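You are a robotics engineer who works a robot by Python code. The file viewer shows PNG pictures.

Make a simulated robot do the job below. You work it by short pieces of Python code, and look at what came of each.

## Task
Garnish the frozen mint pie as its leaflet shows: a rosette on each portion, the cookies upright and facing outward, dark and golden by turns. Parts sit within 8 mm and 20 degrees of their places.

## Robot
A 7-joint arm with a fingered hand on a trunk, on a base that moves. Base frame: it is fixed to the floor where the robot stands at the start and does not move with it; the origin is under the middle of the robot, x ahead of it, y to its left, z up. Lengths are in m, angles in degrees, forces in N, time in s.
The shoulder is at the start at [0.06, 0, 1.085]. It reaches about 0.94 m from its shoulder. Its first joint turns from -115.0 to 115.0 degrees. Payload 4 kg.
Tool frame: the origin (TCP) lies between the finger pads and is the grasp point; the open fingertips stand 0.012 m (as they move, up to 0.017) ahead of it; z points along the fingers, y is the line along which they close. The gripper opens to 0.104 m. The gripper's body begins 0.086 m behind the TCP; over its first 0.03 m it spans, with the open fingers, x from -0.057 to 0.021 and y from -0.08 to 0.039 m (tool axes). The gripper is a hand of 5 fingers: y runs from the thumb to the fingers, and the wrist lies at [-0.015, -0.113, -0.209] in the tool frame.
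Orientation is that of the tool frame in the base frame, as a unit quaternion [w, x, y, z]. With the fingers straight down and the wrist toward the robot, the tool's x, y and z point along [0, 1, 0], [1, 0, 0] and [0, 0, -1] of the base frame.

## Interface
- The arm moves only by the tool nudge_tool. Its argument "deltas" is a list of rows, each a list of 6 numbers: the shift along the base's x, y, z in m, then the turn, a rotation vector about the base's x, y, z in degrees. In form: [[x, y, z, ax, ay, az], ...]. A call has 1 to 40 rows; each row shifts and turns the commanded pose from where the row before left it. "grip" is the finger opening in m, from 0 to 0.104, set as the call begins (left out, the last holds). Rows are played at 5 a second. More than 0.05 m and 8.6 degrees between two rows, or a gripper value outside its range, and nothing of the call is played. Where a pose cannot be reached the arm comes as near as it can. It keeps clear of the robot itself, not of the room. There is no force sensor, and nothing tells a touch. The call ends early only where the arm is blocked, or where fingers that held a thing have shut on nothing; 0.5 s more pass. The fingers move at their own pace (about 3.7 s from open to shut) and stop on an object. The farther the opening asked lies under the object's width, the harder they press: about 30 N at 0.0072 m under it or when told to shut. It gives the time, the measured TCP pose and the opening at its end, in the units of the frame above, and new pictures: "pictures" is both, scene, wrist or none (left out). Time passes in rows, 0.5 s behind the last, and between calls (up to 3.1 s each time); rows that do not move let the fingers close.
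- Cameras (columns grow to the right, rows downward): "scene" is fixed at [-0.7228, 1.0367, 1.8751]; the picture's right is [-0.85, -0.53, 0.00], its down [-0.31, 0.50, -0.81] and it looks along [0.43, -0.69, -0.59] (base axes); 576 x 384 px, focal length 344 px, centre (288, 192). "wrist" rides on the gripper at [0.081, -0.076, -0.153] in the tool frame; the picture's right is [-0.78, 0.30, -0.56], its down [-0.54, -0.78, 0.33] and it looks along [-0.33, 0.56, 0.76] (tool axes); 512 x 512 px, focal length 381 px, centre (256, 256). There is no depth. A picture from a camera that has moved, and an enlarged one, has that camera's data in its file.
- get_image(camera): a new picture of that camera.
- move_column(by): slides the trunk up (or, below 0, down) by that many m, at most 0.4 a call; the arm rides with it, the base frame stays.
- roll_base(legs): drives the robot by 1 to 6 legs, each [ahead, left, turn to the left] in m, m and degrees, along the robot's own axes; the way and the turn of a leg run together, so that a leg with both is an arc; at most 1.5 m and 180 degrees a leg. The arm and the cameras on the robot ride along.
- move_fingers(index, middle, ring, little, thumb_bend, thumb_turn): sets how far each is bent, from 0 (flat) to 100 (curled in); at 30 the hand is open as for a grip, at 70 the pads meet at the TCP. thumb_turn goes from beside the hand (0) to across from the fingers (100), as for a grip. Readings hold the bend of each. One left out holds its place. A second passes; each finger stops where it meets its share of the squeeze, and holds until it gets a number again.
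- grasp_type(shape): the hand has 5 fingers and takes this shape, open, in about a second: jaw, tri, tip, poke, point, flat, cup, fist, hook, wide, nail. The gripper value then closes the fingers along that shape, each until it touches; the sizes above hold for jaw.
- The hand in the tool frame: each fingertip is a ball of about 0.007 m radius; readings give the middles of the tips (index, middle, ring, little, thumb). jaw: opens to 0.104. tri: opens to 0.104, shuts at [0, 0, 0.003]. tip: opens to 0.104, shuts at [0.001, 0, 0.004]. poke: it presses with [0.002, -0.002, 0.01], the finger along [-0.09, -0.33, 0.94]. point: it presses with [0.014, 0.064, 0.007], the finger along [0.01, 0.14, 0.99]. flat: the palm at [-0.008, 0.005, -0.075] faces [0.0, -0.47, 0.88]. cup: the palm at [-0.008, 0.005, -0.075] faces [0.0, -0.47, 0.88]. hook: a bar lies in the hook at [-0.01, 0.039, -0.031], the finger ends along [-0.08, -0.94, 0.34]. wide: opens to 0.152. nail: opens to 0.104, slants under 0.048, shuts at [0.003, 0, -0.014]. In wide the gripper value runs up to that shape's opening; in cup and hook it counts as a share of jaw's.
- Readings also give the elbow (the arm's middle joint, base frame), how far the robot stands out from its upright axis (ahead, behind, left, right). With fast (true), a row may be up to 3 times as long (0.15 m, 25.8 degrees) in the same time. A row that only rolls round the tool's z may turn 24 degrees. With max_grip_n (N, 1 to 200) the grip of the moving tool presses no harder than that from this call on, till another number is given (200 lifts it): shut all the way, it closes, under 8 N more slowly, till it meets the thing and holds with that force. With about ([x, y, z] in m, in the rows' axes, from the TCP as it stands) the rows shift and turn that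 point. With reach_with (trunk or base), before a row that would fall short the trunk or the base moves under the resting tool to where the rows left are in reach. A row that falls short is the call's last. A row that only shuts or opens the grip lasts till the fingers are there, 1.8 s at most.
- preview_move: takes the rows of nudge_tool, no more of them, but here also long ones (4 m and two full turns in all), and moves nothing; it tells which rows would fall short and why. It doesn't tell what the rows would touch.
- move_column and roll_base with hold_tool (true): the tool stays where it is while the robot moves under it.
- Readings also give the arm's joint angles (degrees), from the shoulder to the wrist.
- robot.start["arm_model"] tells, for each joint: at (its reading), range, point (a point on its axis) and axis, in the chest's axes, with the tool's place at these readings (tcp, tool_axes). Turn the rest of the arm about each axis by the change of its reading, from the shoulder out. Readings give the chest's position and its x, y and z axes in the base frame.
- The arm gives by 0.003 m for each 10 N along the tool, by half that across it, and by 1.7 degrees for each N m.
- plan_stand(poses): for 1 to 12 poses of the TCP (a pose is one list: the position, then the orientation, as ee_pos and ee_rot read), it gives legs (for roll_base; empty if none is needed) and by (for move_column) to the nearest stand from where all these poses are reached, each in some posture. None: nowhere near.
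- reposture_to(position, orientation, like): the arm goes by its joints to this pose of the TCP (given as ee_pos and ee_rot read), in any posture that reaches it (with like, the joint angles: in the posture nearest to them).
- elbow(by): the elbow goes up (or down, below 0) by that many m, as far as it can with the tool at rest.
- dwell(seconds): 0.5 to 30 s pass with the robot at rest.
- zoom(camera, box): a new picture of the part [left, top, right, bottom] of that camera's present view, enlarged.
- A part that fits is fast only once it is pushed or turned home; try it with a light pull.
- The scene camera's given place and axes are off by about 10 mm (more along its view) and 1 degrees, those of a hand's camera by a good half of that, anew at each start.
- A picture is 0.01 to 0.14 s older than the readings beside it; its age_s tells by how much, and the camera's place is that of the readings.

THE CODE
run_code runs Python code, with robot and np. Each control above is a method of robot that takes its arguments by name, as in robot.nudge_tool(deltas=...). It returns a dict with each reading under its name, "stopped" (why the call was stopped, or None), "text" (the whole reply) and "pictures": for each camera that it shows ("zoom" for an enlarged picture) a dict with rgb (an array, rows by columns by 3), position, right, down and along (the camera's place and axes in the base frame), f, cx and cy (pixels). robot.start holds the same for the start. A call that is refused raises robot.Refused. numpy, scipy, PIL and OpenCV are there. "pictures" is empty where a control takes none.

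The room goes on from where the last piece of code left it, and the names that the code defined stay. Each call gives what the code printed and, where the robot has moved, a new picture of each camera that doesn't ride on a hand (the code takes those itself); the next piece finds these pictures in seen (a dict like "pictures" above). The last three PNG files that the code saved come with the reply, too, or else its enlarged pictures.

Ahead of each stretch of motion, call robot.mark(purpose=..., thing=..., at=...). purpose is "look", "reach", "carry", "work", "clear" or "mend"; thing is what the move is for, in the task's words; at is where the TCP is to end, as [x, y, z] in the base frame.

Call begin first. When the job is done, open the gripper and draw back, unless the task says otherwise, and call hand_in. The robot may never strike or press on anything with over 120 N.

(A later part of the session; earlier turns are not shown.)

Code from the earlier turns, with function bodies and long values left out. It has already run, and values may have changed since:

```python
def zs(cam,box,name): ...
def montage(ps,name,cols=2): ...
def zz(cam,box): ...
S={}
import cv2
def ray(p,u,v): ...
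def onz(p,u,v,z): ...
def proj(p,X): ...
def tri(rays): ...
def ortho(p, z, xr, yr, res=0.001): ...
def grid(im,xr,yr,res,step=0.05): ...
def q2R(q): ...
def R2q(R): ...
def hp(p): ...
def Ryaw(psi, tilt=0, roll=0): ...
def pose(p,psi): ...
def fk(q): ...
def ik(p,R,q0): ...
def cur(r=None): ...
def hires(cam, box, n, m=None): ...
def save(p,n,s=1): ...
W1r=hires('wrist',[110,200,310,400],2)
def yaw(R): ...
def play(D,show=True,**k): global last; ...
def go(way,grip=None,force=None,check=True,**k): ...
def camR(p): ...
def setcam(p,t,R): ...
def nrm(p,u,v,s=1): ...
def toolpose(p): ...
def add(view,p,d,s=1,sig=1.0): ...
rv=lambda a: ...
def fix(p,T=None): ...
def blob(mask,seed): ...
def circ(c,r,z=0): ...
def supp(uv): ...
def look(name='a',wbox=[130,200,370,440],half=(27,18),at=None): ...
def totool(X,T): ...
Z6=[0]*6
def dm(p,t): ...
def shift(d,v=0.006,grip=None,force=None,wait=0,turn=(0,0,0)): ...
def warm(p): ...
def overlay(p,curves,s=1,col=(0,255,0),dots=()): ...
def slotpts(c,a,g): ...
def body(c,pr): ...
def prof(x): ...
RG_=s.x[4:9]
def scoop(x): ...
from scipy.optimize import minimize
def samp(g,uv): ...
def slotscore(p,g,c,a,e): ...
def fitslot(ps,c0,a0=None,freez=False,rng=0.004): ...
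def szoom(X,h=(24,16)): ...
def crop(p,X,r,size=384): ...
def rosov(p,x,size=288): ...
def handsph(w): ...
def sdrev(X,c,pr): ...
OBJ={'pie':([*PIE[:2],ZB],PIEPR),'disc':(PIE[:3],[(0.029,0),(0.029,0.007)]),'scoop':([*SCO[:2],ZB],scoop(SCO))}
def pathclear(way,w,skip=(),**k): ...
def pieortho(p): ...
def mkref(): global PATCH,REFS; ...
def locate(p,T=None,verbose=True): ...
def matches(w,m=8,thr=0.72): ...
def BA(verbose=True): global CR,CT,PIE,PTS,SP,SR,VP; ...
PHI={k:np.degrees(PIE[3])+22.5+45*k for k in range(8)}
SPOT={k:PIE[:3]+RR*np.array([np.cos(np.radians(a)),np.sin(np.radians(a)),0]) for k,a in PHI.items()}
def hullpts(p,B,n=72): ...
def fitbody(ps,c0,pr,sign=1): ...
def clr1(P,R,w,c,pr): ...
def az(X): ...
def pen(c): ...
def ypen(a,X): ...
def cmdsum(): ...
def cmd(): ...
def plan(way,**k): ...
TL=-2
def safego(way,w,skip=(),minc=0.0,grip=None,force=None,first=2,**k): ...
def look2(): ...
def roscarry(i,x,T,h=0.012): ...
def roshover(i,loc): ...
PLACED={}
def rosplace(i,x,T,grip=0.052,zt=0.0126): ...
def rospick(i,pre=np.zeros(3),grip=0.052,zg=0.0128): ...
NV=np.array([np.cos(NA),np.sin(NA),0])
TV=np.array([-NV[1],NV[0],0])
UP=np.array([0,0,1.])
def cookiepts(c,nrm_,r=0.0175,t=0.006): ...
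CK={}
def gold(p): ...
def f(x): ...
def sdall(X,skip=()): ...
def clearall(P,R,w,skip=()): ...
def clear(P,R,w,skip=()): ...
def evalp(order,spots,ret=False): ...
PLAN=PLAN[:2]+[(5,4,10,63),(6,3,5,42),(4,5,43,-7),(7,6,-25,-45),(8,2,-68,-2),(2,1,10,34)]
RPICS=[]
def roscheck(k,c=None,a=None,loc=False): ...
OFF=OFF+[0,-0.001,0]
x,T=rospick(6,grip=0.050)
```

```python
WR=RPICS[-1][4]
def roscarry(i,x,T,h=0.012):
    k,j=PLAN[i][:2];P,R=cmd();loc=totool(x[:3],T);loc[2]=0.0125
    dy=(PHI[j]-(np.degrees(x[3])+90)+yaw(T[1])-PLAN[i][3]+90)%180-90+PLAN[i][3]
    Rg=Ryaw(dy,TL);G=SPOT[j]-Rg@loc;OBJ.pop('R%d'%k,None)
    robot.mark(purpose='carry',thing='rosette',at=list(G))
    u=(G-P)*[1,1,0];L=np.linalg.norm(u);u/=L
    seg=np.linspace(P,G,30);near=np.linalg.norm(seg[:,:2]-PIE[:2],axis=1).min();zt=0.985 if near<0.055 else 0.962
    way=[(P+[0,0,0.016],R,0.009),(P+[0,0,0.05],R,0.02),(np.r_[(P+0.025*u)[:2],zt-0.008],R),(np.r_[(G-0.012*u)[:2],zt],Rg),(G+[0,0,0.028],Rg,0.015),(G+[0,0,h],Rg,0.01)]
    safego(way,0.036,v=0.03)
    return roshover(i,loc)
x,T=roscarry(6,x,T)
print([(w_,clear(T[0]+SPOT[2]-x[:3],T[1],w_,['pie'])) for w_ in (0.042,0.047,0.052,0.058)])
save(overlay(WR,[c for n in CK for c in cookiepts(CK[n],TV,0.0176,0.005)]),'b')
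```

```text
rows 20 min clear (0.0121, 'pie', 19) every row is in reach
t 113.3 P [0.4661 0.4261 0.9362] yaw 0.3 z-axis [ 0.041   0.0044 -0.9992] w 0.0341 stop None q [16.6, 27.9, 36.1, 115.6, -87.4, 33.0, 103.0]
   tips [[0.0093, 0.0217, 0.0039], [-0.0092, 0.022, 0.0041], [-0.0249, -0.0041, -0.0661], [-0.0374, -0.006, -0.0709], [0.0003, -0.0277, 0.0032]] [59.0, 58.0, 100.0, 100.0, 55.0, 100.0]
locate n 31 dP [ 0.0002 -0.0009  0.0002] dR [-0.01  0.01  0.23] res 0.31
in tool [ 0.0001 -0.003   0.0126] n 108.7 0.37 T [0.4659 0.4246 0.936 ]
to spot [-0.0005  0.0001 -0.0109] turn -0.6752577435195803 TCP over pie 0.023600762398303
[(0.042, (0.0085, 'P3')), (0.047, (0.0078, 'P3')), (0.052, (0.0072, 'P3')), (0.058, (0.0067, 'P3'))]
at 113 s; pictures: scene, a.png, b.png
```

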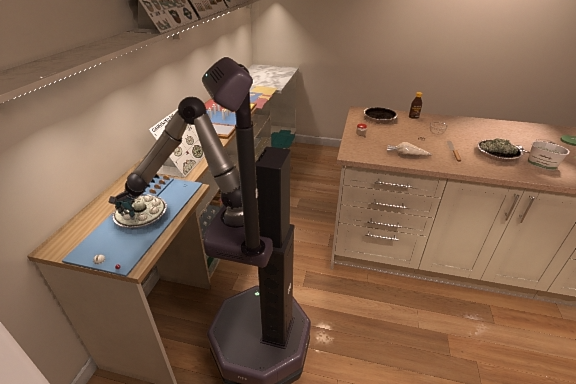

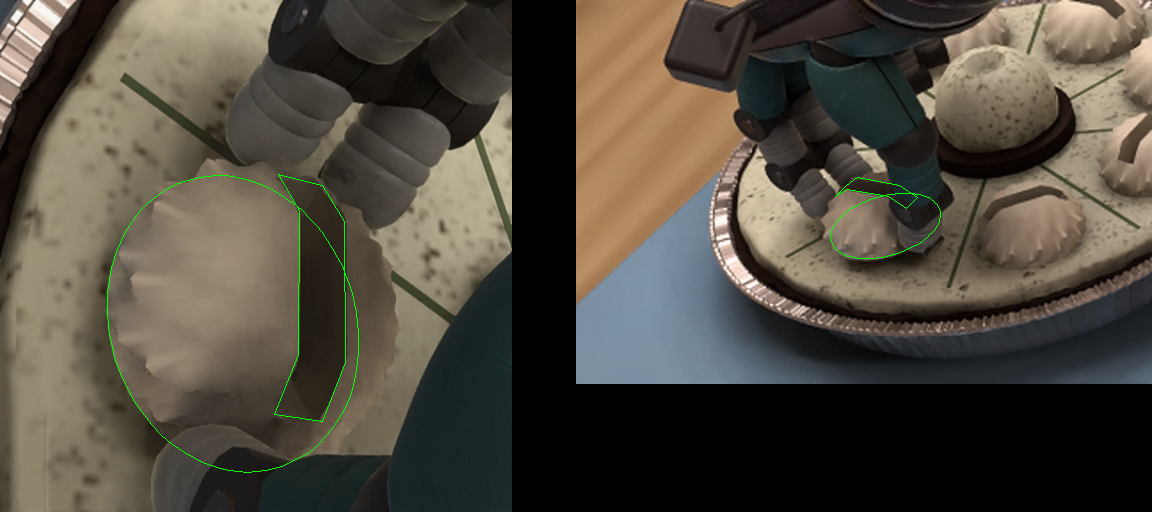

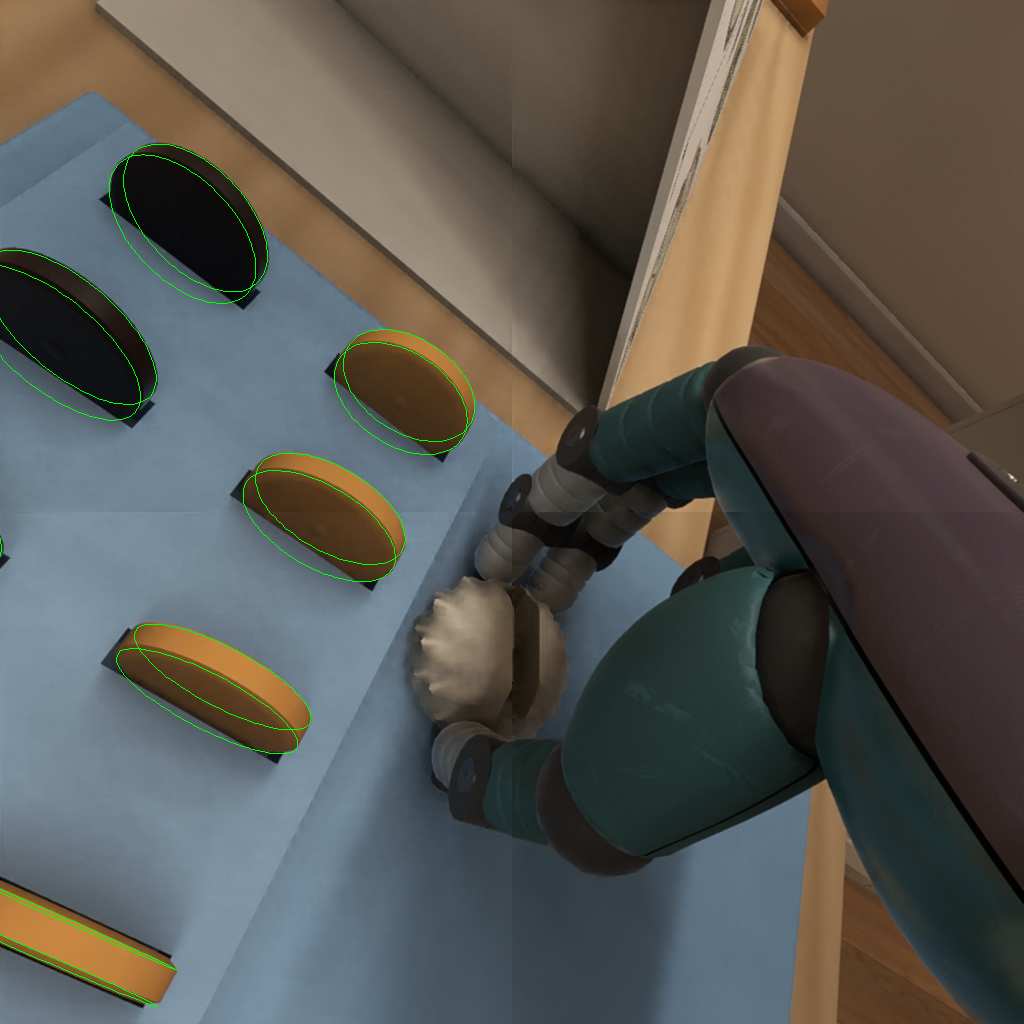

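```python
x,T=rosplace(6,x,T,grip=0.050);assert np.linalg.norm((x[:3]-SPOT[2])[:2])<0.004
x,T=rospick(7,grip=0.050)
x,T=roscarry(7,x,T,h=0.014)
print([(w_,clear(T[0]+SPOT[1]-x[:3],T[1],w_,['pie'])) for w_ in (0.042,0.047,0.052,0.058)])
```

```text
t 114.4 P [0.464  0.4256 0.9253] yaw 0.5 z-axis [ 0.041   0.0044 -0.9992] w 0.0341 stop None q [15.8, 29.2, 35.2, 116.0, -90.4, 33.0, 106.0]
   tips [[0.0093, 0.0217, 0.0039], [-0.0092, 0.022, 0.0041], [-0.0249, -0.0041, -0.0661], [-0.0374, -0.006, -0.0709], [0.0003, -0.0277, 0.0032]] [59.0, 58.0, 100.0, 100.0, 55.0, 100.0]
t 115.9 P [0.4643 0.4249 0.9272] yaw 0.3 z-axis [ 0.0368  0.0029 -0.9993] w 0.0526 stop None q [15.9, 29.3, 35.2, 115.8, -89.8, 33.0, 105.3]
   tips [[0.0088, 0.0318, 0.0042], [-0.009, 0.0321, 0.0044], [-0.0251, -0.0063, -0.0569], [-0.0375, -0.0079, -0.0617], [0.0008, -0.0369, 0.0024]] [51.0, 51.0, 96.0, 96.0, 48.0, 100.0]
locate n 31 dP [ 0.0003 -0.001  -0.0004] dR [ 0.01 -0.    0.25] res 0.29
in tool [ 0.0002 -0.0022  0.0126] n 109.5 0.38 T [0.4656 0.4241 0.9256]
placed: off [ 0.0009 -0.0005  0.0004] turn -1.4102236894968314
rows 14 min clear (0.0034, 'R2', 13) every row is in reach
t 119.7 P [0.3984 0.6239 0.885 ] yaw 9.9 z-axis [ 0.0336  0.0057 -0.9994] w 0.0497 stop None q [-10.4, 45.2, 37.0, 100.6, -90.1, 47.7, 110.6]
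   tips [[0.0088, 0.0318, 0.0042], [-0.009, 0.0321, 0.0044], [-0.0246, -0.0072, -0.0553], [-0.0375, -0.0079, -0.0617], [0.0, -0.0334, 0.0023]] [51.0, 51.0, 95.0, 96.0, 52.0, 100.0]
in tool [0.0009 0.001  0.0127] n 39.5 0.39 T [0.3985 0.6234 0.8847]
t 121.4 P [0.3986 0.6237 0.8847] yaw 10.0 z-axis [ 0.032   0.0071 -0.9995] w 0.0336 stop None q [-10.4, 45.2, 37.0, 100.6, -90.2, 47.6, 110.7]
   tips [[0.0089, 0.0211, 0.0044], [-0.0075, 0.0222, 0.004], [-0.0251, -0.0065, -0.0608], [-0.0361, -0.0079, -0.0669], [0.0002, -0.0293, 0.0035]] [58.0, 58.0, 99.0, 100.0, 55.0, 100.0]
in tool [ 0.0013 -0.0026  0.0126] n 36.5 0.38 T [0.3986 0.6232 0.8844]
rows 15 min clear (0.0141, 'pie', 14) every row is in reach
t 124.9 P [0.5208 0.4199 0.9377] yaw 36.4 z-axis [ 0.0252  0.0231 -0.9994] w 0.0327 stop None q [42.7, 43.0, 55.8, 105.0, -67.4, 19.2, 33.3]
   tips [[0.0087, 0.022, 0.0039], [-0.0075, 0.0222, 0.004], [-0.0252, -0.0045, -0.0652], [-0.0367, -0.0068, -0.07], [-0.0005, -0.028, 0.0029]] [58.0, 59.0, 100.0, 100.0, 55.0, 100.0]
locate n 50 dP [ 0.0004 -0.001   0.0008] dR [-0.01  0.    0.21] res 0.17
in tool [ 0.0014 -0.0026  0.0126] n 63.2 0.43 T [0.5213 0.4192 0.9384]
to spot [ 0.0005  0.0013 -0.0133] turn -0.13289827966139 TCP over pie 0.02601752112283051
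[(0.042, (0.0088, 'scoop')), (0.047, (0.0079, 'scoop')), (0.052, (0.007, 'scoop')), (0.058, (0.006, 'scoop'))]
at 125 s; pictures: scene, a.png
```

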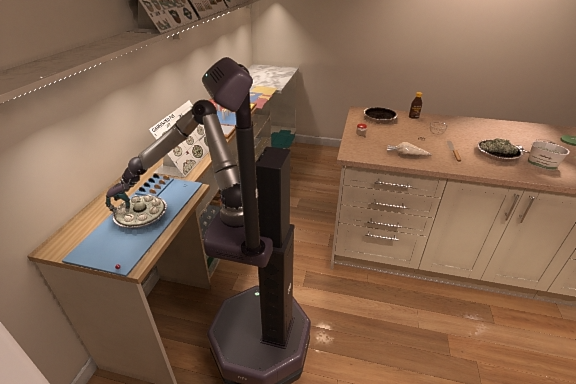

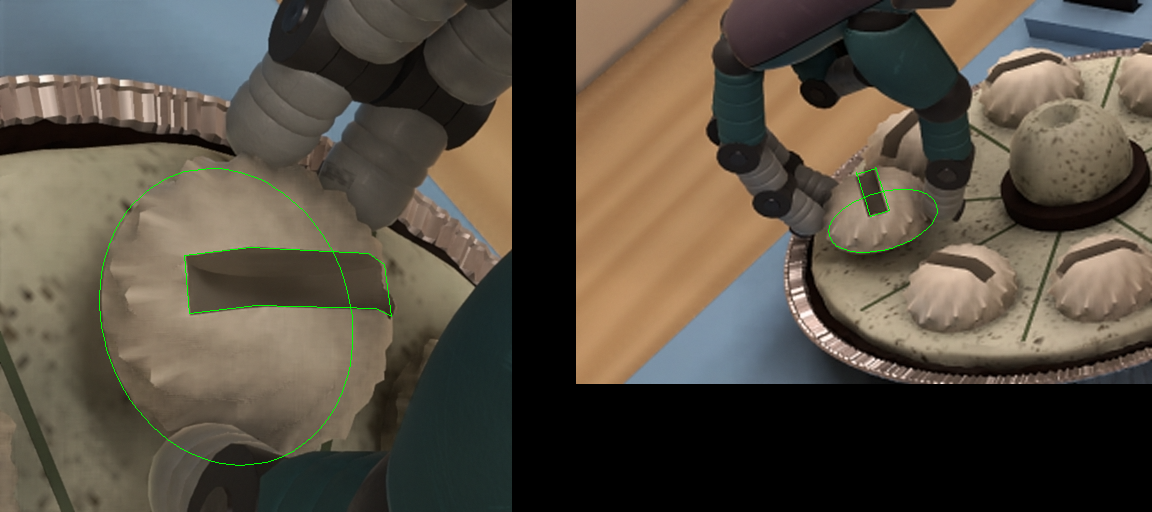

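```python
x,T=rosplace(7,x,T,grip=0.050)
z=fix(hires('wrist',[215,280,295,360],1),T)
x,q=fitslot([z],x[:3],x[3],rng=0.0)
u=np.array([np.cos(x[3]),np.sin(x[3]),0]);n=np.array([-u[1],u[0],0])
if n@(z['position']-x[:3])>0:n=-n
ss=np.arange(-0.02,0.02,0.00005);hh=np.arange(0.024,0,-0.00005);A,B=np.meshgrid(ss,hh)
uv=proj(z,x[:3]+n*0.0036+A[...,None]*u+B[...,None]*UP).astype(np.float32)-0.5
im=cv2.remap(z['rgb'],uv[...,0],uv[...,1],cv2.INTER_CUBIC);im=np.clip((im.astype(float)-25)*3,0,255).astype(np.uint8)
save(grid(im,(0,0.024),(-0.02,0.02),0.00005,0.004),'b');save(z,'c',2)
```

```text
t 125.9 P [0.523  0.4209 0.9272] yaw 36.4 z-axis [ 0.0252  0.0231 -0.9994] w 0.0328 stop None q [40.3, 43.3, 52.4, 105.0, -69.6, 17.2, 36.0]
   tips [[0.0087, 0.022, 0.0039], [-0.0075, 0.0222, 0.004], [-0.0252, -0.0045, -0.0652], [-0.0367, -0.0068, -0.07], [-0.0005, -0.028, 0.0029]] [58.0, 59.0, 100.0, 100.0, 55.0, 100.0]
t 127.4 P [0.5223 0.4222 0.9244] yaw 36.4 z-axis [ 0.0243  0.0214 -0.9995] w 0.053 stop None q [40.2, 43.3, 52.4, 105.0, -69.7, 17.2, 36.0]
   tips [[0.0093, 0.0318, 0.0041], [-0.0075, 0.0328, 0.0039], [-0.0249, -0.0067, -0.0571], [-0.0362, -0.0081, -0.0628], [0.0007, -0.0374, 0.0016]] [50.0, 50.0, 96.0, 96.0, 50.0, 100.0]
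locate n 46 dP [-0.001 -0.001 -0.   ] dR [0.01 0.01 0.27] res 0.19
in tool [ 0.0014 -0.0012  0.0127] n 64.1 0.43 T [0.5223 0.4209 0.9249]
placed: off [ 0.0016  0.0011 -0.0002] turn -1.046843868050729
at 127 s; pictures: scene, a.png, b.png, c.png
```

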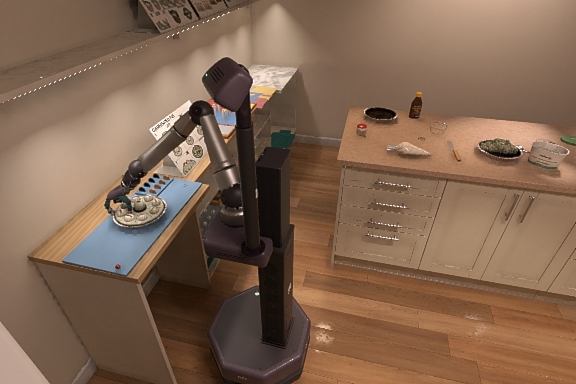

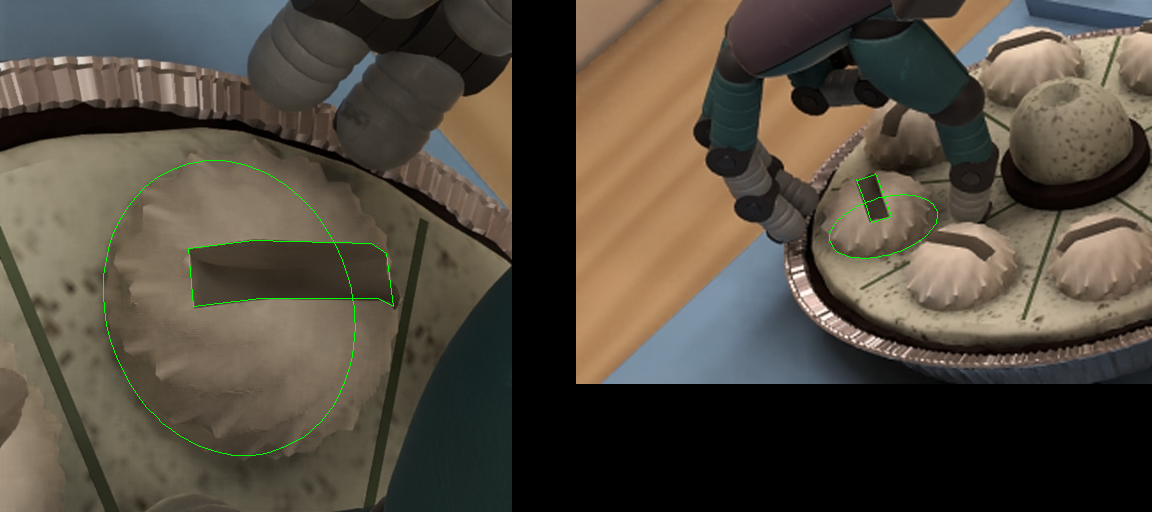

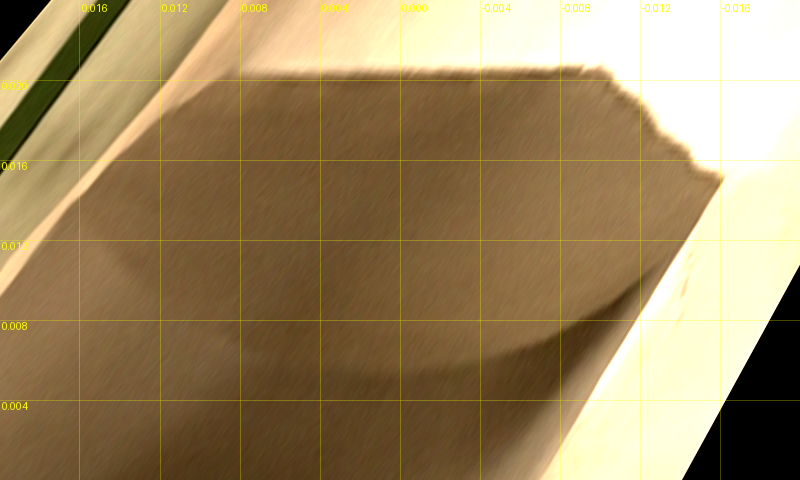

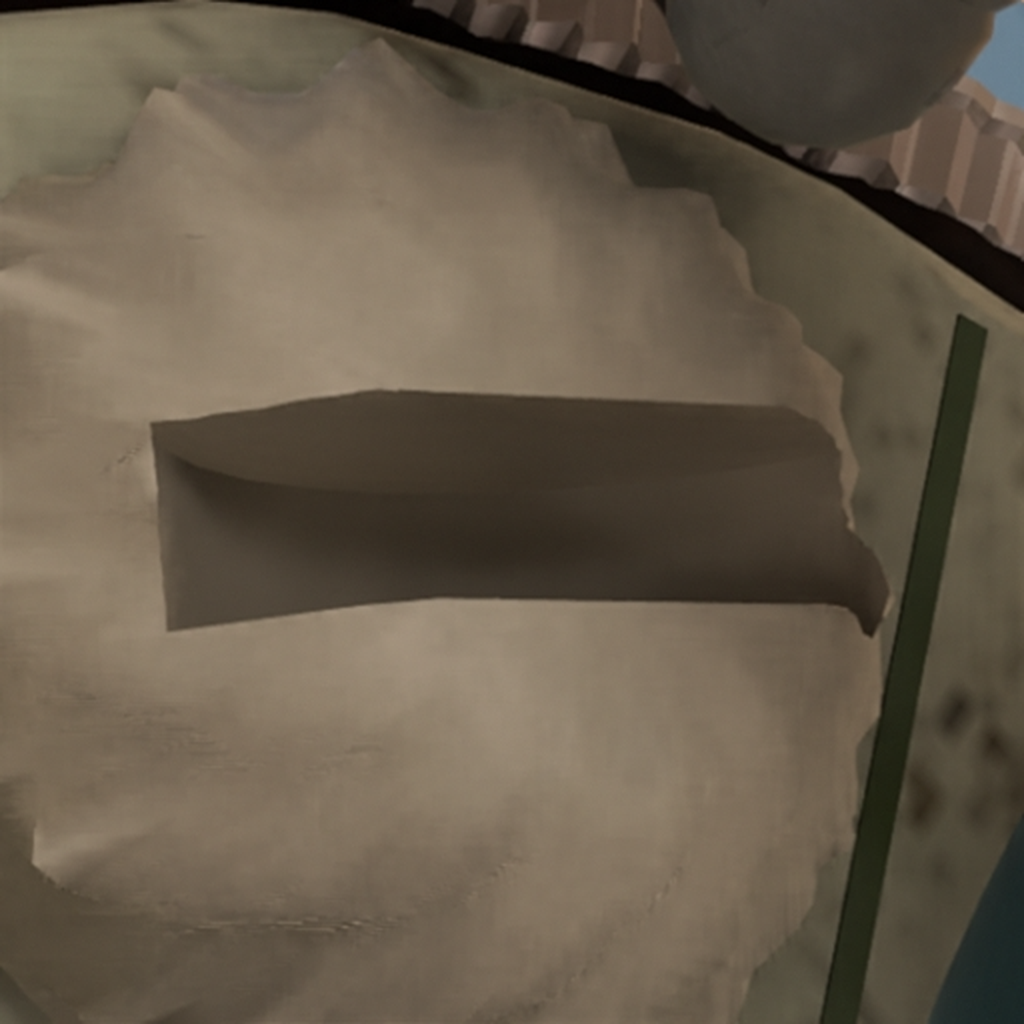

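```python
TC=-3;YC=-71.95
P,R=cmd()
go([(P+[0,0,0.012],R,0.012),(P+[0,0,0.038],R,0.022)])
G=CK['g3']+[0,0,0.0125];Rg=Ryaw(YC,TC)
robot.mark(purpose='reach',thing='golden cookie',at=list(G))
P,R=cmd()
safego([(P+[0.012,-0.04,0.02],Ryaw(24,TC)),(G+[0,0.01,0.055],Rg),(G+[0,0,0.027],Rg,0.02)],0.03,grip=0.016,first=0)
Wc=hires('wrist',[0,0,512,512],2);Tc=toolpose(Wc);Sc=szoom(Tc[0],(36,24))
save(overlay(fix(Wc),[c for n in CK for c in cookiepts(CK[n],TV,0.0176,0.005)]),'a');save(Sc,'b',2);print(Tc[0]-cmd()[0])
```

```text
t 129.2 P [0.5222 0.4219 0.9639] yaw 36.4 z-axis [ 0.0252  0.0231 -0.9994] w 0.0502 stop None q [45.2, 42.0, 60.2, 103.9, -62.5, 22.9, 28.7]
   tips [[0.0093, 0.0318, 0.0041], [-0.0075, 0.0328, 0.0039], [-0.0253, -0.0071, -0.0556], [-0.0362, -0.0081, -0.0628], [0.0002, -0.0331, 0.0032]] [50.0, 50.0, 95.0, 96.0, 52.0, 100.0]
rows 17 min clear (0.0158, 'leaflet', 16) every row is in reach
t 133.1 P [0.6135 0.0962 0.9305] yaw -72.2 z-axis [ 0.0186 -0.0538 -0.9984] w 0.0149 stop None q [30.7, 46.1, 19.3, 80.5, -64.3, 59.9, 108.2]
   tips [[0.0092, 0.0143, 0.0042], [-0.0095, 0.0152, 0.0037], [-0.0257, -0.0067, -0.055], [-0.0362, -0.0081, -0.0628], [0.0002, -0.0161, 0.0024]] [63.0, 64.0, 95.0, 96.0, 64.0, 100.0]
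[0.0017 0.0003 0.0006]
at 133 s; pictures: scene, a.png, b.png
```

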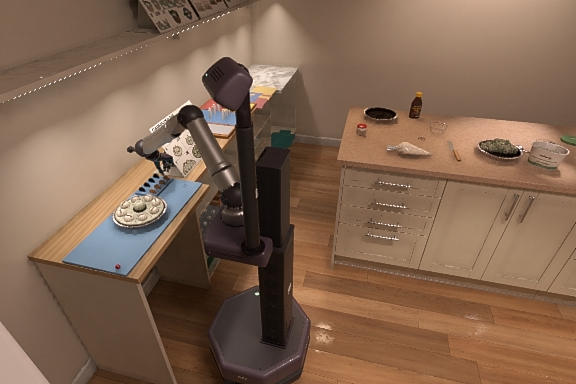

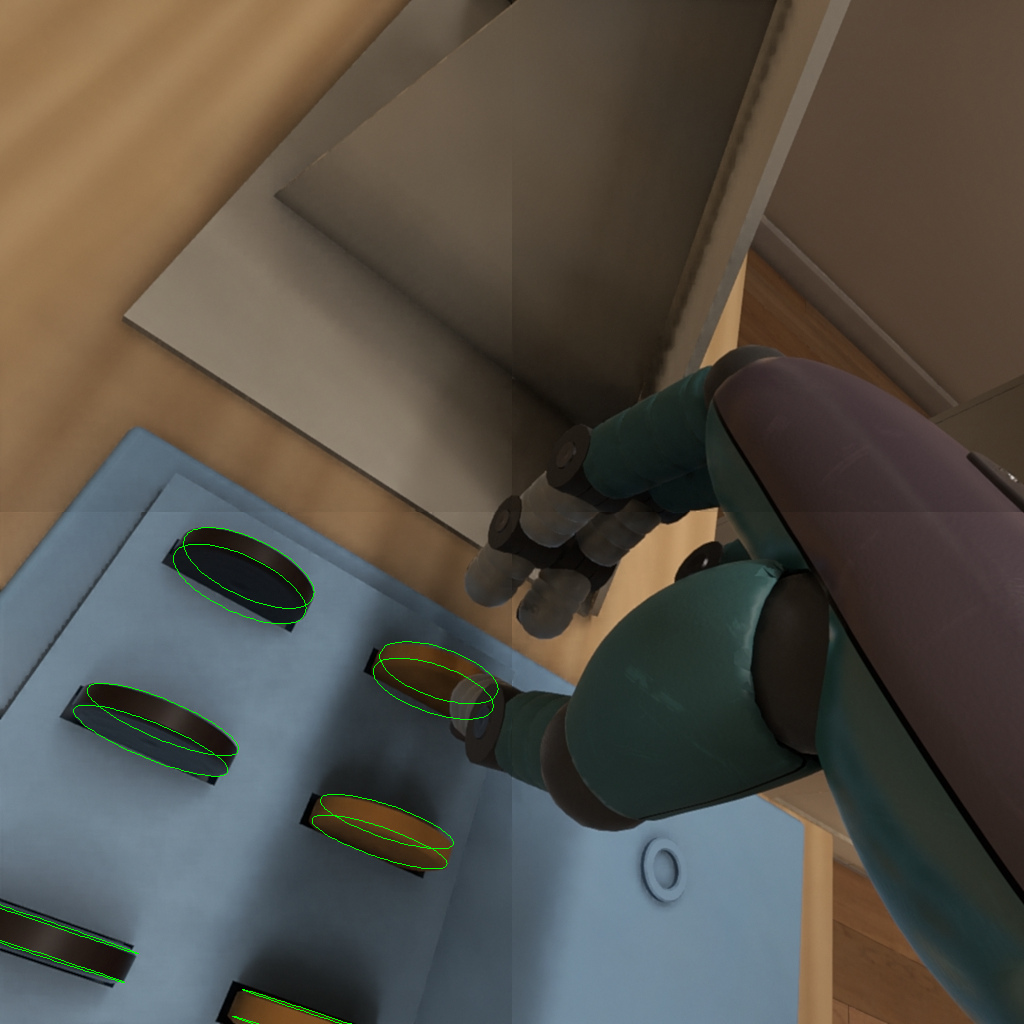

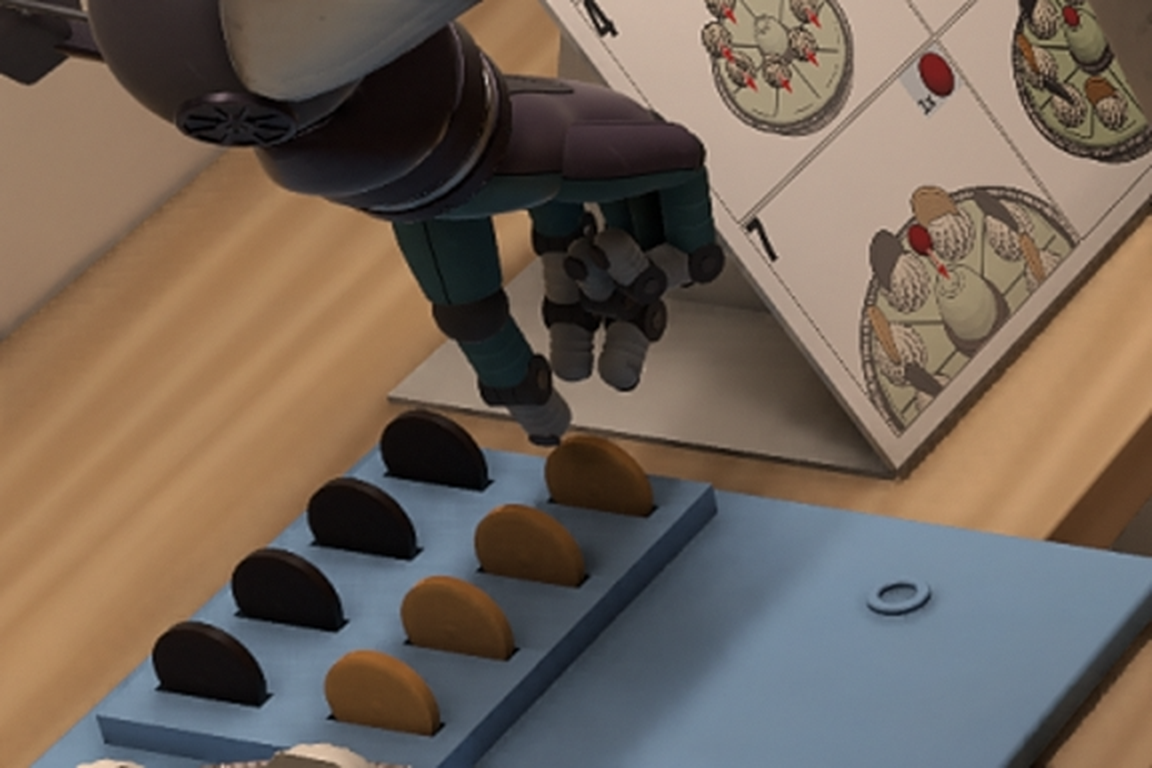

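```python
wt=setcam(Wc,CT,CR)
def onx(p,u,v,x): o,d=ray(p,u,v);return o+d*(x-o[0])/d[0]
print('IP',onx(wt,480,727,0.0098),'DIP',onx(wt,503,522,0.0178),'PIP',onx(wt,567,455,0.0205))
def plane(p,a,b): o,d1=ray(p,*a);_,d2=ray(p,*b);n=np.cross(d1,d2);return n,n@o
n1,c1=plane(fix(Wc),(850,0),(750,245));n2,c2=plane(Sc,(545/2,0),(897/2,474/2))
for z_ in (0.87,1.0,1.1):
    X=np.linalg.solve([n1,n2,UP],[c1,c2,z_]);print(X,X@TV,X@NV)
print(CK['g3']@TV,CK['g3']@NV)
def colorfeat(p):
    a=np.log(p['rgb'].astype(np.float32)+8);return a
def sampc(g,uv): return np.stack([samp(g[...,k],uv) for k in (0,2)],-1)
CRAD=0.0175;CTH=0.005
def ckedges(p,c,n):
    A,B=cookiepts(c,n,CRAD,CTH)
    if (p['position']-c)@n<0:A,B=B,A
    rad=(A+B)/2-c;vis=(rad*(p['position']-B)).sum(1)>0
    out=[]
    for X,m in ((A,np.ones(90,bool)),(B,vis)):
        U=proj(p,X);d=np.roll(U,-1,0)-np.roll(U,1,0);N=np.c_[d[:,1],-d[:,0]];N/=np.linalg.norm(N,axis=1)[:,None];out.append((X[m],U[m],N[m]))
    return [np.vstack(a) for a in zip(*out)]
def ckscore(p,g,c,n,e,zmin=-9):
    X,U,N=ckedges(p,c,n);d=sampc(g,U+N*e)-sampc(g,U-N*e)
    v=np.minimum(np.abs(d).max(1)+np.abs(d[:,0]-d[:,1]),1.0)
    return (v*(X[:,2]>zmin)).sum()/135
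def fitck(ps,c0,n0,K,zmin=-9):
    # K rows: steps in (x,y,z,rx,ry,rz)
    x=np.zeros(6);K=np.array(K,float);c0=np.array(c0)
    for mm in (0.9,0.3):
        G=[]
        for p in ps:
            e=max(0.8,mm*0.001*p['f']/((c0-p['position'])@p['along']));G.append((p,cv2.GaussianBlur(colorfeat(p),(0,0),e*0.7),e))
        sc=lambda x:sum(ckscore(p,g,c0+x[:3],rv(x[3:])@n0,e,zmin) for p,g,e in G)/len(G)
        for rep in range(2):
            s=minimize(lambda d:-sc(x+d@K),np.zeros(len(K)),method='Nelder-Mead',options=dict(initial_simplex=np.vstack([np.zeros(len(K)),np.eye(len(K))*mm*(1-2*rep)]),xatol=0.02,fatol=1e-5));x=x+s.x@K
    return c0+x[:3],rv(x[3:])@n0,-s.fun
KXY=np.eye(6)[:2]*0.001
w=fix(Wc)
for n in ('g2','g3','d3','d2'):
    c,nn,q=fitck([w],CK[n],TV,KXY,0.884);print(n,c-CK[n],q)
    c,nn,q=fitck([WR,fix(S['s3']),fix(W1r,VP['W1'])],CK[n],TV,np.eye(6)[:3]*0.001,0.884);print('   ',c-CK[n],q)
```

```text
IP [ 0.0098 -0.0278 -0.0163] DIP [ 0.0178  0.0223 -0.0092] PIP [ 0.0205  0.0285 -0.0355]
[0.572  0.0134 0.87  ] -0.16447258866689302 0.5480393319309683
[0.6437 0.0355 1.    ] -0.16575423837322156 0.6230451351613867
[0.6989 0.0524 1.1   ] -0.16674012276270506 0.6807419068770932
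-0.09904702561927484 0.6112017843321309
g2 [0.0004 0.0006 0.    ] 0.44187650084495544
    [ 0.0005 -0.      0.0003] 0.4988781213760376
g3 [0.0007 0.001  0.    ] 0.3077473044395447
    [0.0003 0.     0.0004] 0.4314208924770355
d3 [0.0002 0.0002 0.    ] 0.4495898187160492
    [-0.     -0.0001  0.0004] 0.4705844819545746
d2 [0.0004 0.0003 0.    ] 0.45079922676086426
    [ 0.     -0.0001  0.0003] 0.4357583522796631
at 133 s; pictures: none, as the robot has not moved
```

```python
def handsph(w):
    I=lambda *v:float(np.interp(w,[0,0.015,0.052,0.07,0.1],v));ch=[]
    yt=w/2+0.0065;dy=I(0.016,0.0223,0.0383,0.0442,0.055);py=I(0.023,0.0285,0.0403,0.0427,0.047)
    ch.append([(0.009,yt,0.004,0.007),(0.009,dy,-0.0098,0.009),(0.011,py,-0.0365,0.0098),(0.012,0.02,-0.072,0.012)])
    ch.append([(-0.009,yt,0.004,0.007),(-0.009,dy+0.004,-0.008,0.009),(-0.009,py+0.009,-0.037,0.0098),(-0.009,0.025,-0.075,0.012)])
    ch.append([(0,-w/2-0.0085,0.003,0.008),(0,-I(0.0215,0.0278,0.0438,0.0484,0.058),-0.017,0.0105),(0,-0.034-(w-0.052)*0.15,-0.048,0.012),(0,-0.025,-0.08,0.02)])
    ch.append([(-0.03,0.0246,-0.0357,0.01),(-0.027,-0.003,-0.043,0.009)])
    ch.append([(-0.046,0.018,-0.045,0.01),(-0.04,-0.006,-0.05,0.009)])
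    return np.vstack([np.linspace(a,b,5) for c in ch for a,b in zip(c[:-1],c[1:])])
for n in CK: CK[n]=CK[n]+[0.0002,0,0.0003]
CKS={n:(CK[n],TV) for n in CK}
d=CK['g3']+[0.0003,0.0005,0.0125]-Tc[0];print(d,clear(Tc[0]+d,Tc[1],0.016,['g3']))
shift(d,v=0.009)
def look3():
    w=hires('wrist',[0,0,512,512],2);z=hires('wrist',[180,270,300,390],1);s=szoom(cur()[0]+[0,0,-0.012],(24,16));return w,z,s
w,z,s=look3();T=toolpose(w);z=fix(z)
c,nn,q=fitck([z],CK['g3'],TV,KXY,0.884);print(totool(c,T),q,T[0]-cmd()[0])
montage([overlay(p,cookiepts(c,nn,CRAD,CTH)) for p in (z,s)],'a')
```

```text
[-0.0012  0.0002 -0.0273] (0.0035, 'g2')
t 134.5 P [0.6111 0.0962 0.9025] yaw -72.0 z-axis [ 0.0186 -0.0537 -0.9984] w 0.0149 stop None q [29.8, 48.5, 17.7, 81.3, -65.8, 57.5, 111.1]
   tips [[0.0092, 0.0143, 0.0042], [-0.0095, 0.0152, 0.0037], [-0.0257, -0.0067, -0.055], [-0.0362, -0.0081, -0.0628], [0.0002, -0.0161, 0.0024]] [63.0, 64.0, 95.0, 96.0, 64.0, 100.0]
[ 0.0001 -0.001   0.0119] 0.4338587522506714 [ 0.0018 -0.      0.0001]
at 134 s; pictures: scene, a.png
```

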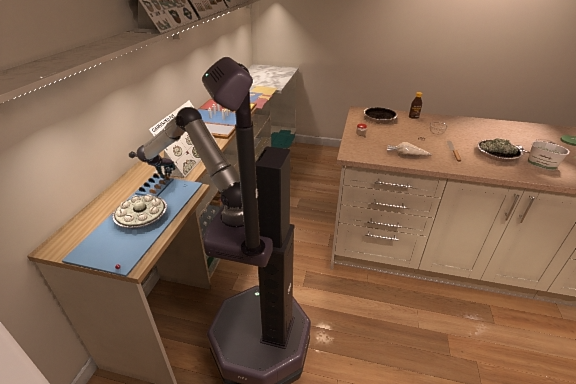

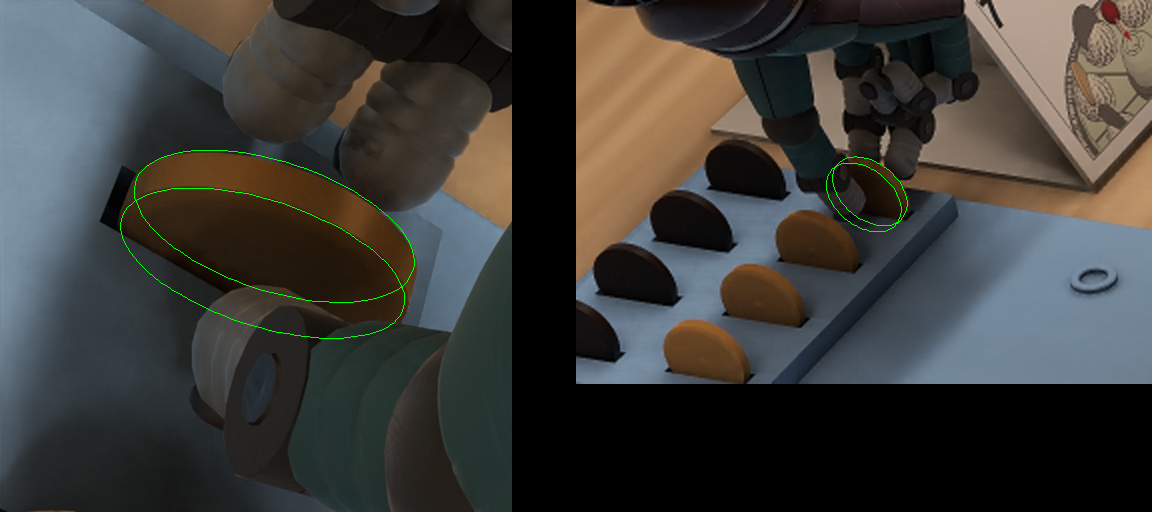

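```python
play([Z6],grip=0.0,max_grip_n=5)
w,z,s=look3();T=toolpose(w);z=fix(z)
def K5(T): return np.vstack([np.c_[np.eye(3)*0.001,np.zeros((3,3))],np.r_[0,0,0,T[1][:,0]*0.04],np.r_[0,0,0,T[1][:,2]*0.04]])
c,nn,q=fitck([z],c,TV,K5(T)[[0,1,3,4]],0.884);print(totool(c,T),nn@T[1],nn,q)
montage([overlay(p,cookiepts(c,nn,CRAD,CTH)) for p in (z,s)],'a');save(z,'b',2)
```

```text
t 135.9 P [0.6112 0.0961 0.9025] yaw -72.0 z-axis [ 0.0186 -0.0537 -0.9984] w 0.0001 stop None q [29.8, 48.5, 17.6, 81.3, -65.8, 57.5, 111.1]
   tips [[0.009, 0.0069, 0.0033], [-0.0092, 0.0086, 0.0045], [-0.0249, -0.0063, -0.0615], [-0.0361, -0.0076, -0.0666], [0.0003, -0.0089, 0.0031]] [69.0, 69.0, 99.0, 100.0, 70.0, 100.0]
[ 0.0025 -0.0012  0.0119] [-0.1828 -0.9817 -0.0541] [-0.478   0.8783 -0.0005] 0.34722381830215454
at 136 s; pictures: scene, a.png, b.png
```

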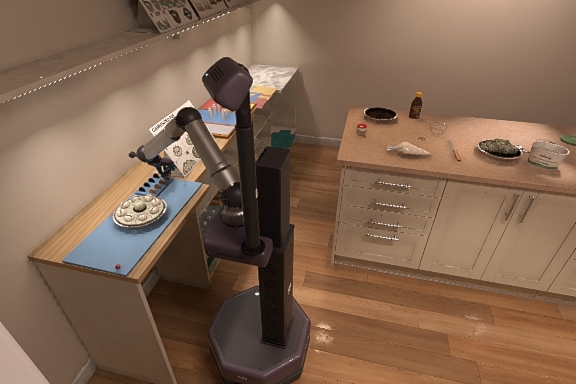

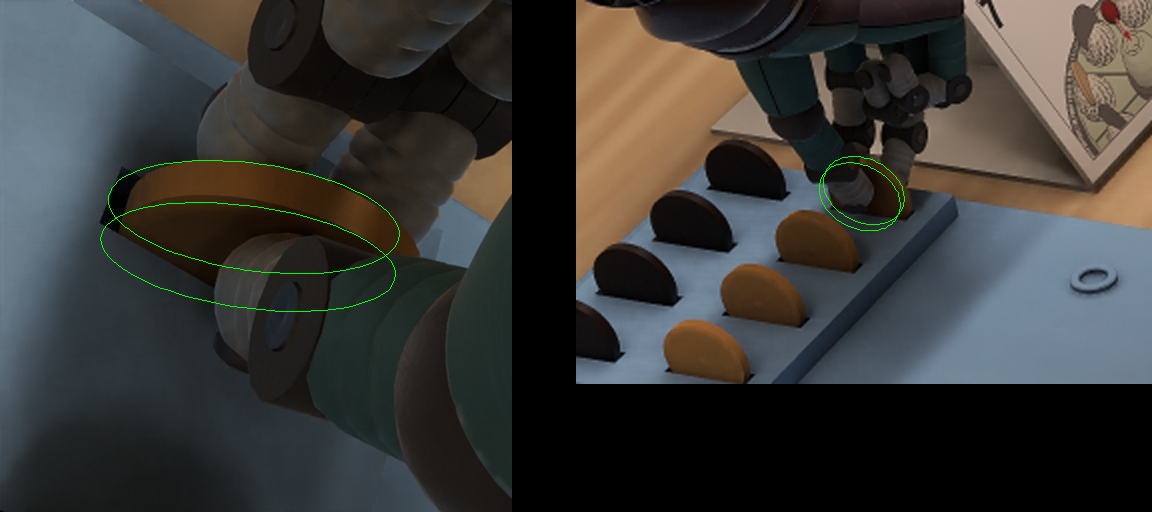

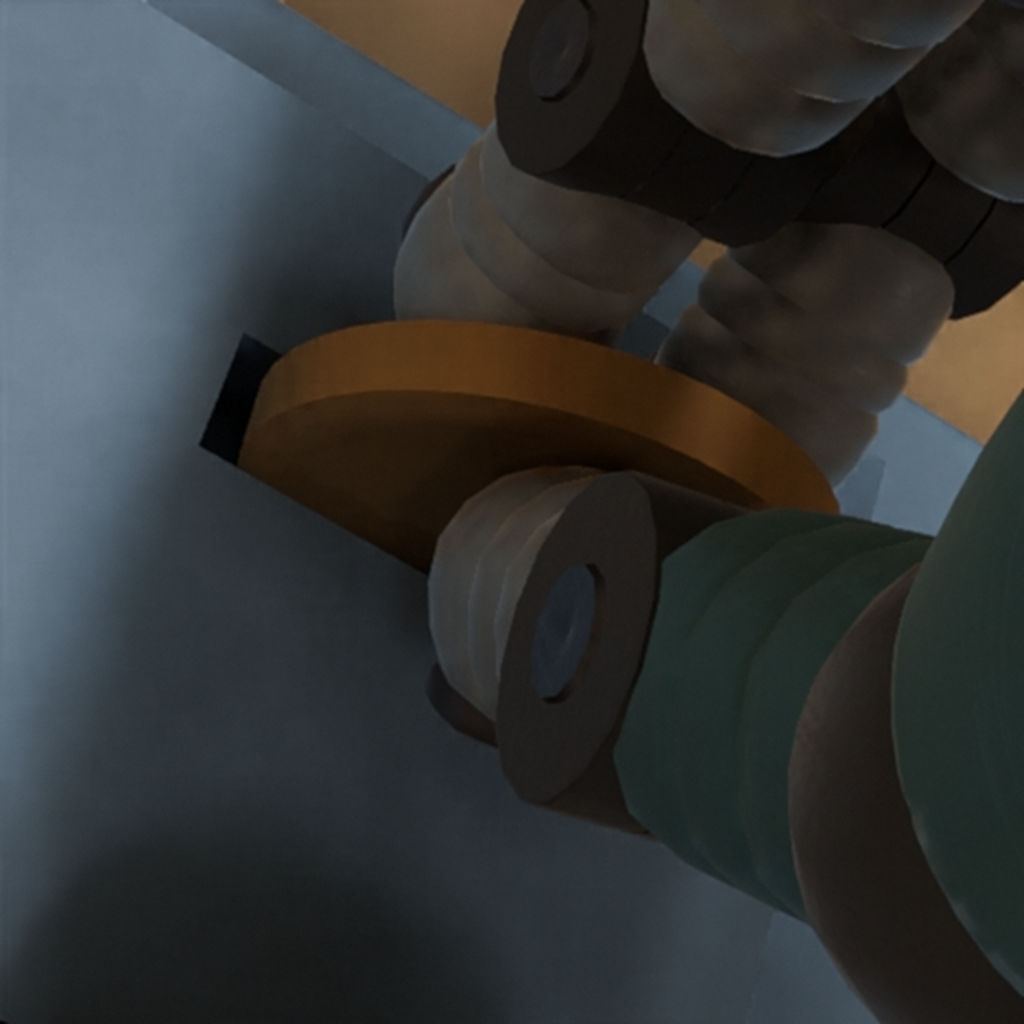

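```python
from scipy.optimize import differential_evolution
def fitheld(ps,T,l0=(0,-0.001,0.012),zmin=-9,span=(0.003,0.004,0.003,0.3,0.2)):
    # cookie pose in the tool frame
    P,R=T;l0=np.array(l0)
    def mk(x): return P+R@(l0+x[:3]),R@rv([x[3],0,x[4]])@[0,1,0]
    def Gs(mm):
        G=[]
        for p in ps:
            e=max(0.8,mm*0.001*p['f']/((P-p['position'])@p['along']));G.append((p,cv2.GaussianBlur(colorfeat(p),(0,0),e*0.7),e))
        return lambda x:-sum(ckscore(p,g,*mk(x),e,zmin) for p,g,e in G)/len(G)
    s=differential_evolution(Gs(0.4),[(-a,a) for a in span],popsize=12,maxiter=45,seed=0,polish=False,tol=1e-4);x=s.x
    K=np.diag([0.0002]*3+[0.01]*2);f=Gs(0.2)
    s=minimize(lambda d:f(x+d@K),np.zeros(5),method='Nelder-Mead',options=dict(initial_simplex=np.vstack([np.zeros(5),np.eye(5)]),xatol=0.03,fatol=1e-5));x=x+s.x@K
    print('held: centre',l0+x[:3],'tilt %.1f yaw %.1f'%tuple(np.degrees(x[3:])),'q %.2f'%-s.fun)
    return l0+x[:3],rv([x[3],0,x[4]])@[0,1,0]
def showheld(ps,T,l,n,extra=()):
    montage([overlay(p,list(cookiepts(T[0]+T[1]@l,T[1]@n,CRAD,CTH))+list(extra)) for p in ps],'a')
l,nl=fitheld([z],T,zmin=0.884);showheld((z,s),T,l,nl)
```

```text
held: centre [ 0.0012 -0.0023  0.0097] tilt 3.7 yaw -4.8 q 0.37
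at 136 s; pictures: a.png
```

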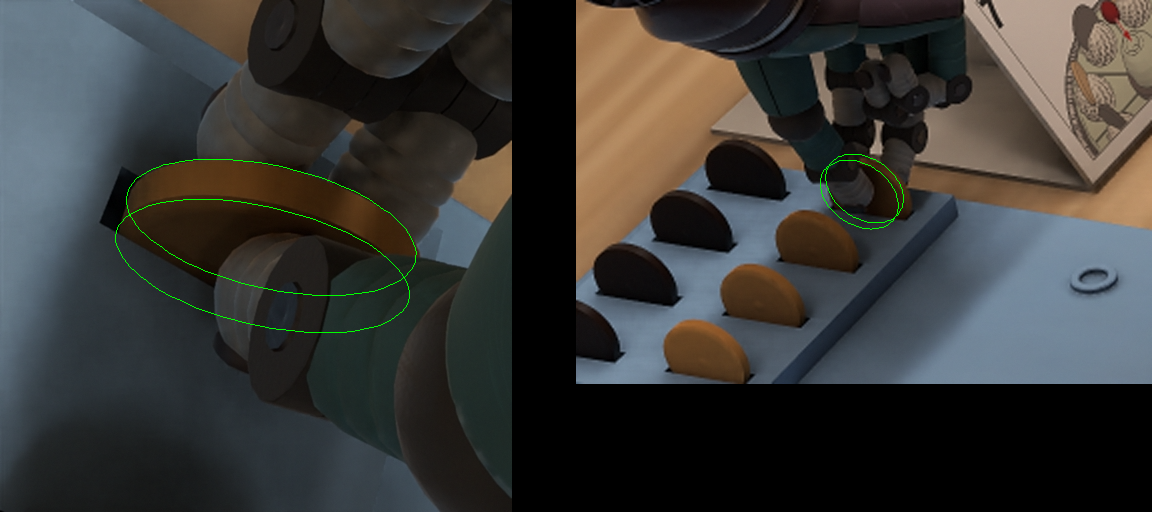

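```python
def slotn(j,near): return (np.degrees(PLACED[j][3])+90-near+90)%180-90+near
def ckcarry(name,j,near,l,nl):
    P,R=cmd();CKS.pop(name,None)
    a=slotn(j,near);Rg=Ryaw(a,TC);n=Rg@nl;Rg=Ryaw(2*a-np.degrees(np.arctan2(n[1],n[0])),TC)
    G=PLACED[j][:3]+[0,0,0.0225]-Rg@l
    robot.mark(purpose='carry',thing=('golden' if name[0]=='g' else 'dark')+' cookie',at=list(G))
    u=(G-P)*[1,1,0];L=np.linalg.norm(u);u/=L
    seg=np.linspace(P,G,40);near_=np.linalg.norm(seg[:,:2]-PIE[:2],axis=1).min()
    tall=near_<0.055 or any(np.linalg.norm(seg[:,:2]-c[:2],axis=1).min()<0.05 for k,(c,_) in CKS.items() if k[0]=='c')
    zt=0.998 if tall else 0.982
    way=[(P+[0,0,0.016],R,0.008),(P+[0,0,0.05],R,0.02),(np.r_[(P+0.03*u)[:2],zt-0.004],R),(np.r_[(G-0.01*u)[:2],zt],Rg),(G+[0,0,0.034],Rg,0.012)]
    safego(way,0.003,v=0.03)
l=np.array([0.0001,-0.0012,0.0119])
ckcarry('g3',0,18,l,nl)
w,z,s=look3();T=locate(w);z=fix(z,T);print(T[0]-cmd()[0])
l,nl=fitheld([z],T);showheld((z,s),T,l,nl,[slotpts(PLACED[0][:3],PLACED[0][3],RG_)]);save(z,'b',2)
SPc=szoom(PIE[:3]+[0,0,0.02],(36,24));save(SPc,'c',2)
```

```text
rows 19 min clear (0.0194, 'g2', 2) every row is in reach
t 140.3 P [0.5583 0.3791 0.9797] yaw 14.6 z-axis [ 0.0475  0.0189 -0.9987] w 0.0006 stop None q [37.2, 33.5, 46.0, 102.3, -67.3, 23.3, 54.6]
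   tips [[0.009, 0.0069, 0.0033], [-0.0081, 0.0082, 0.0032], [-0.0253, -0.005, -0.0637], [-0.0365, -0.0063, -0.0696], [0.0003, -0.0089, 0.0031]] [69.0, 69.0, 100.0, 100.0, 70.0, 100.0]
locate n 89 dP [-0.0001 -0.0005 -0.0002] dR [-0.   -0.    0.23] res 0.15
[ 0.001   0.0001 -0.0016]
held: centre [ 0.0008 -0.0019  0.0105] tilt 3.2 yaw -4.6 q 0.49
at 140 s; pictures: scene, a.png, b.png, c.png
```

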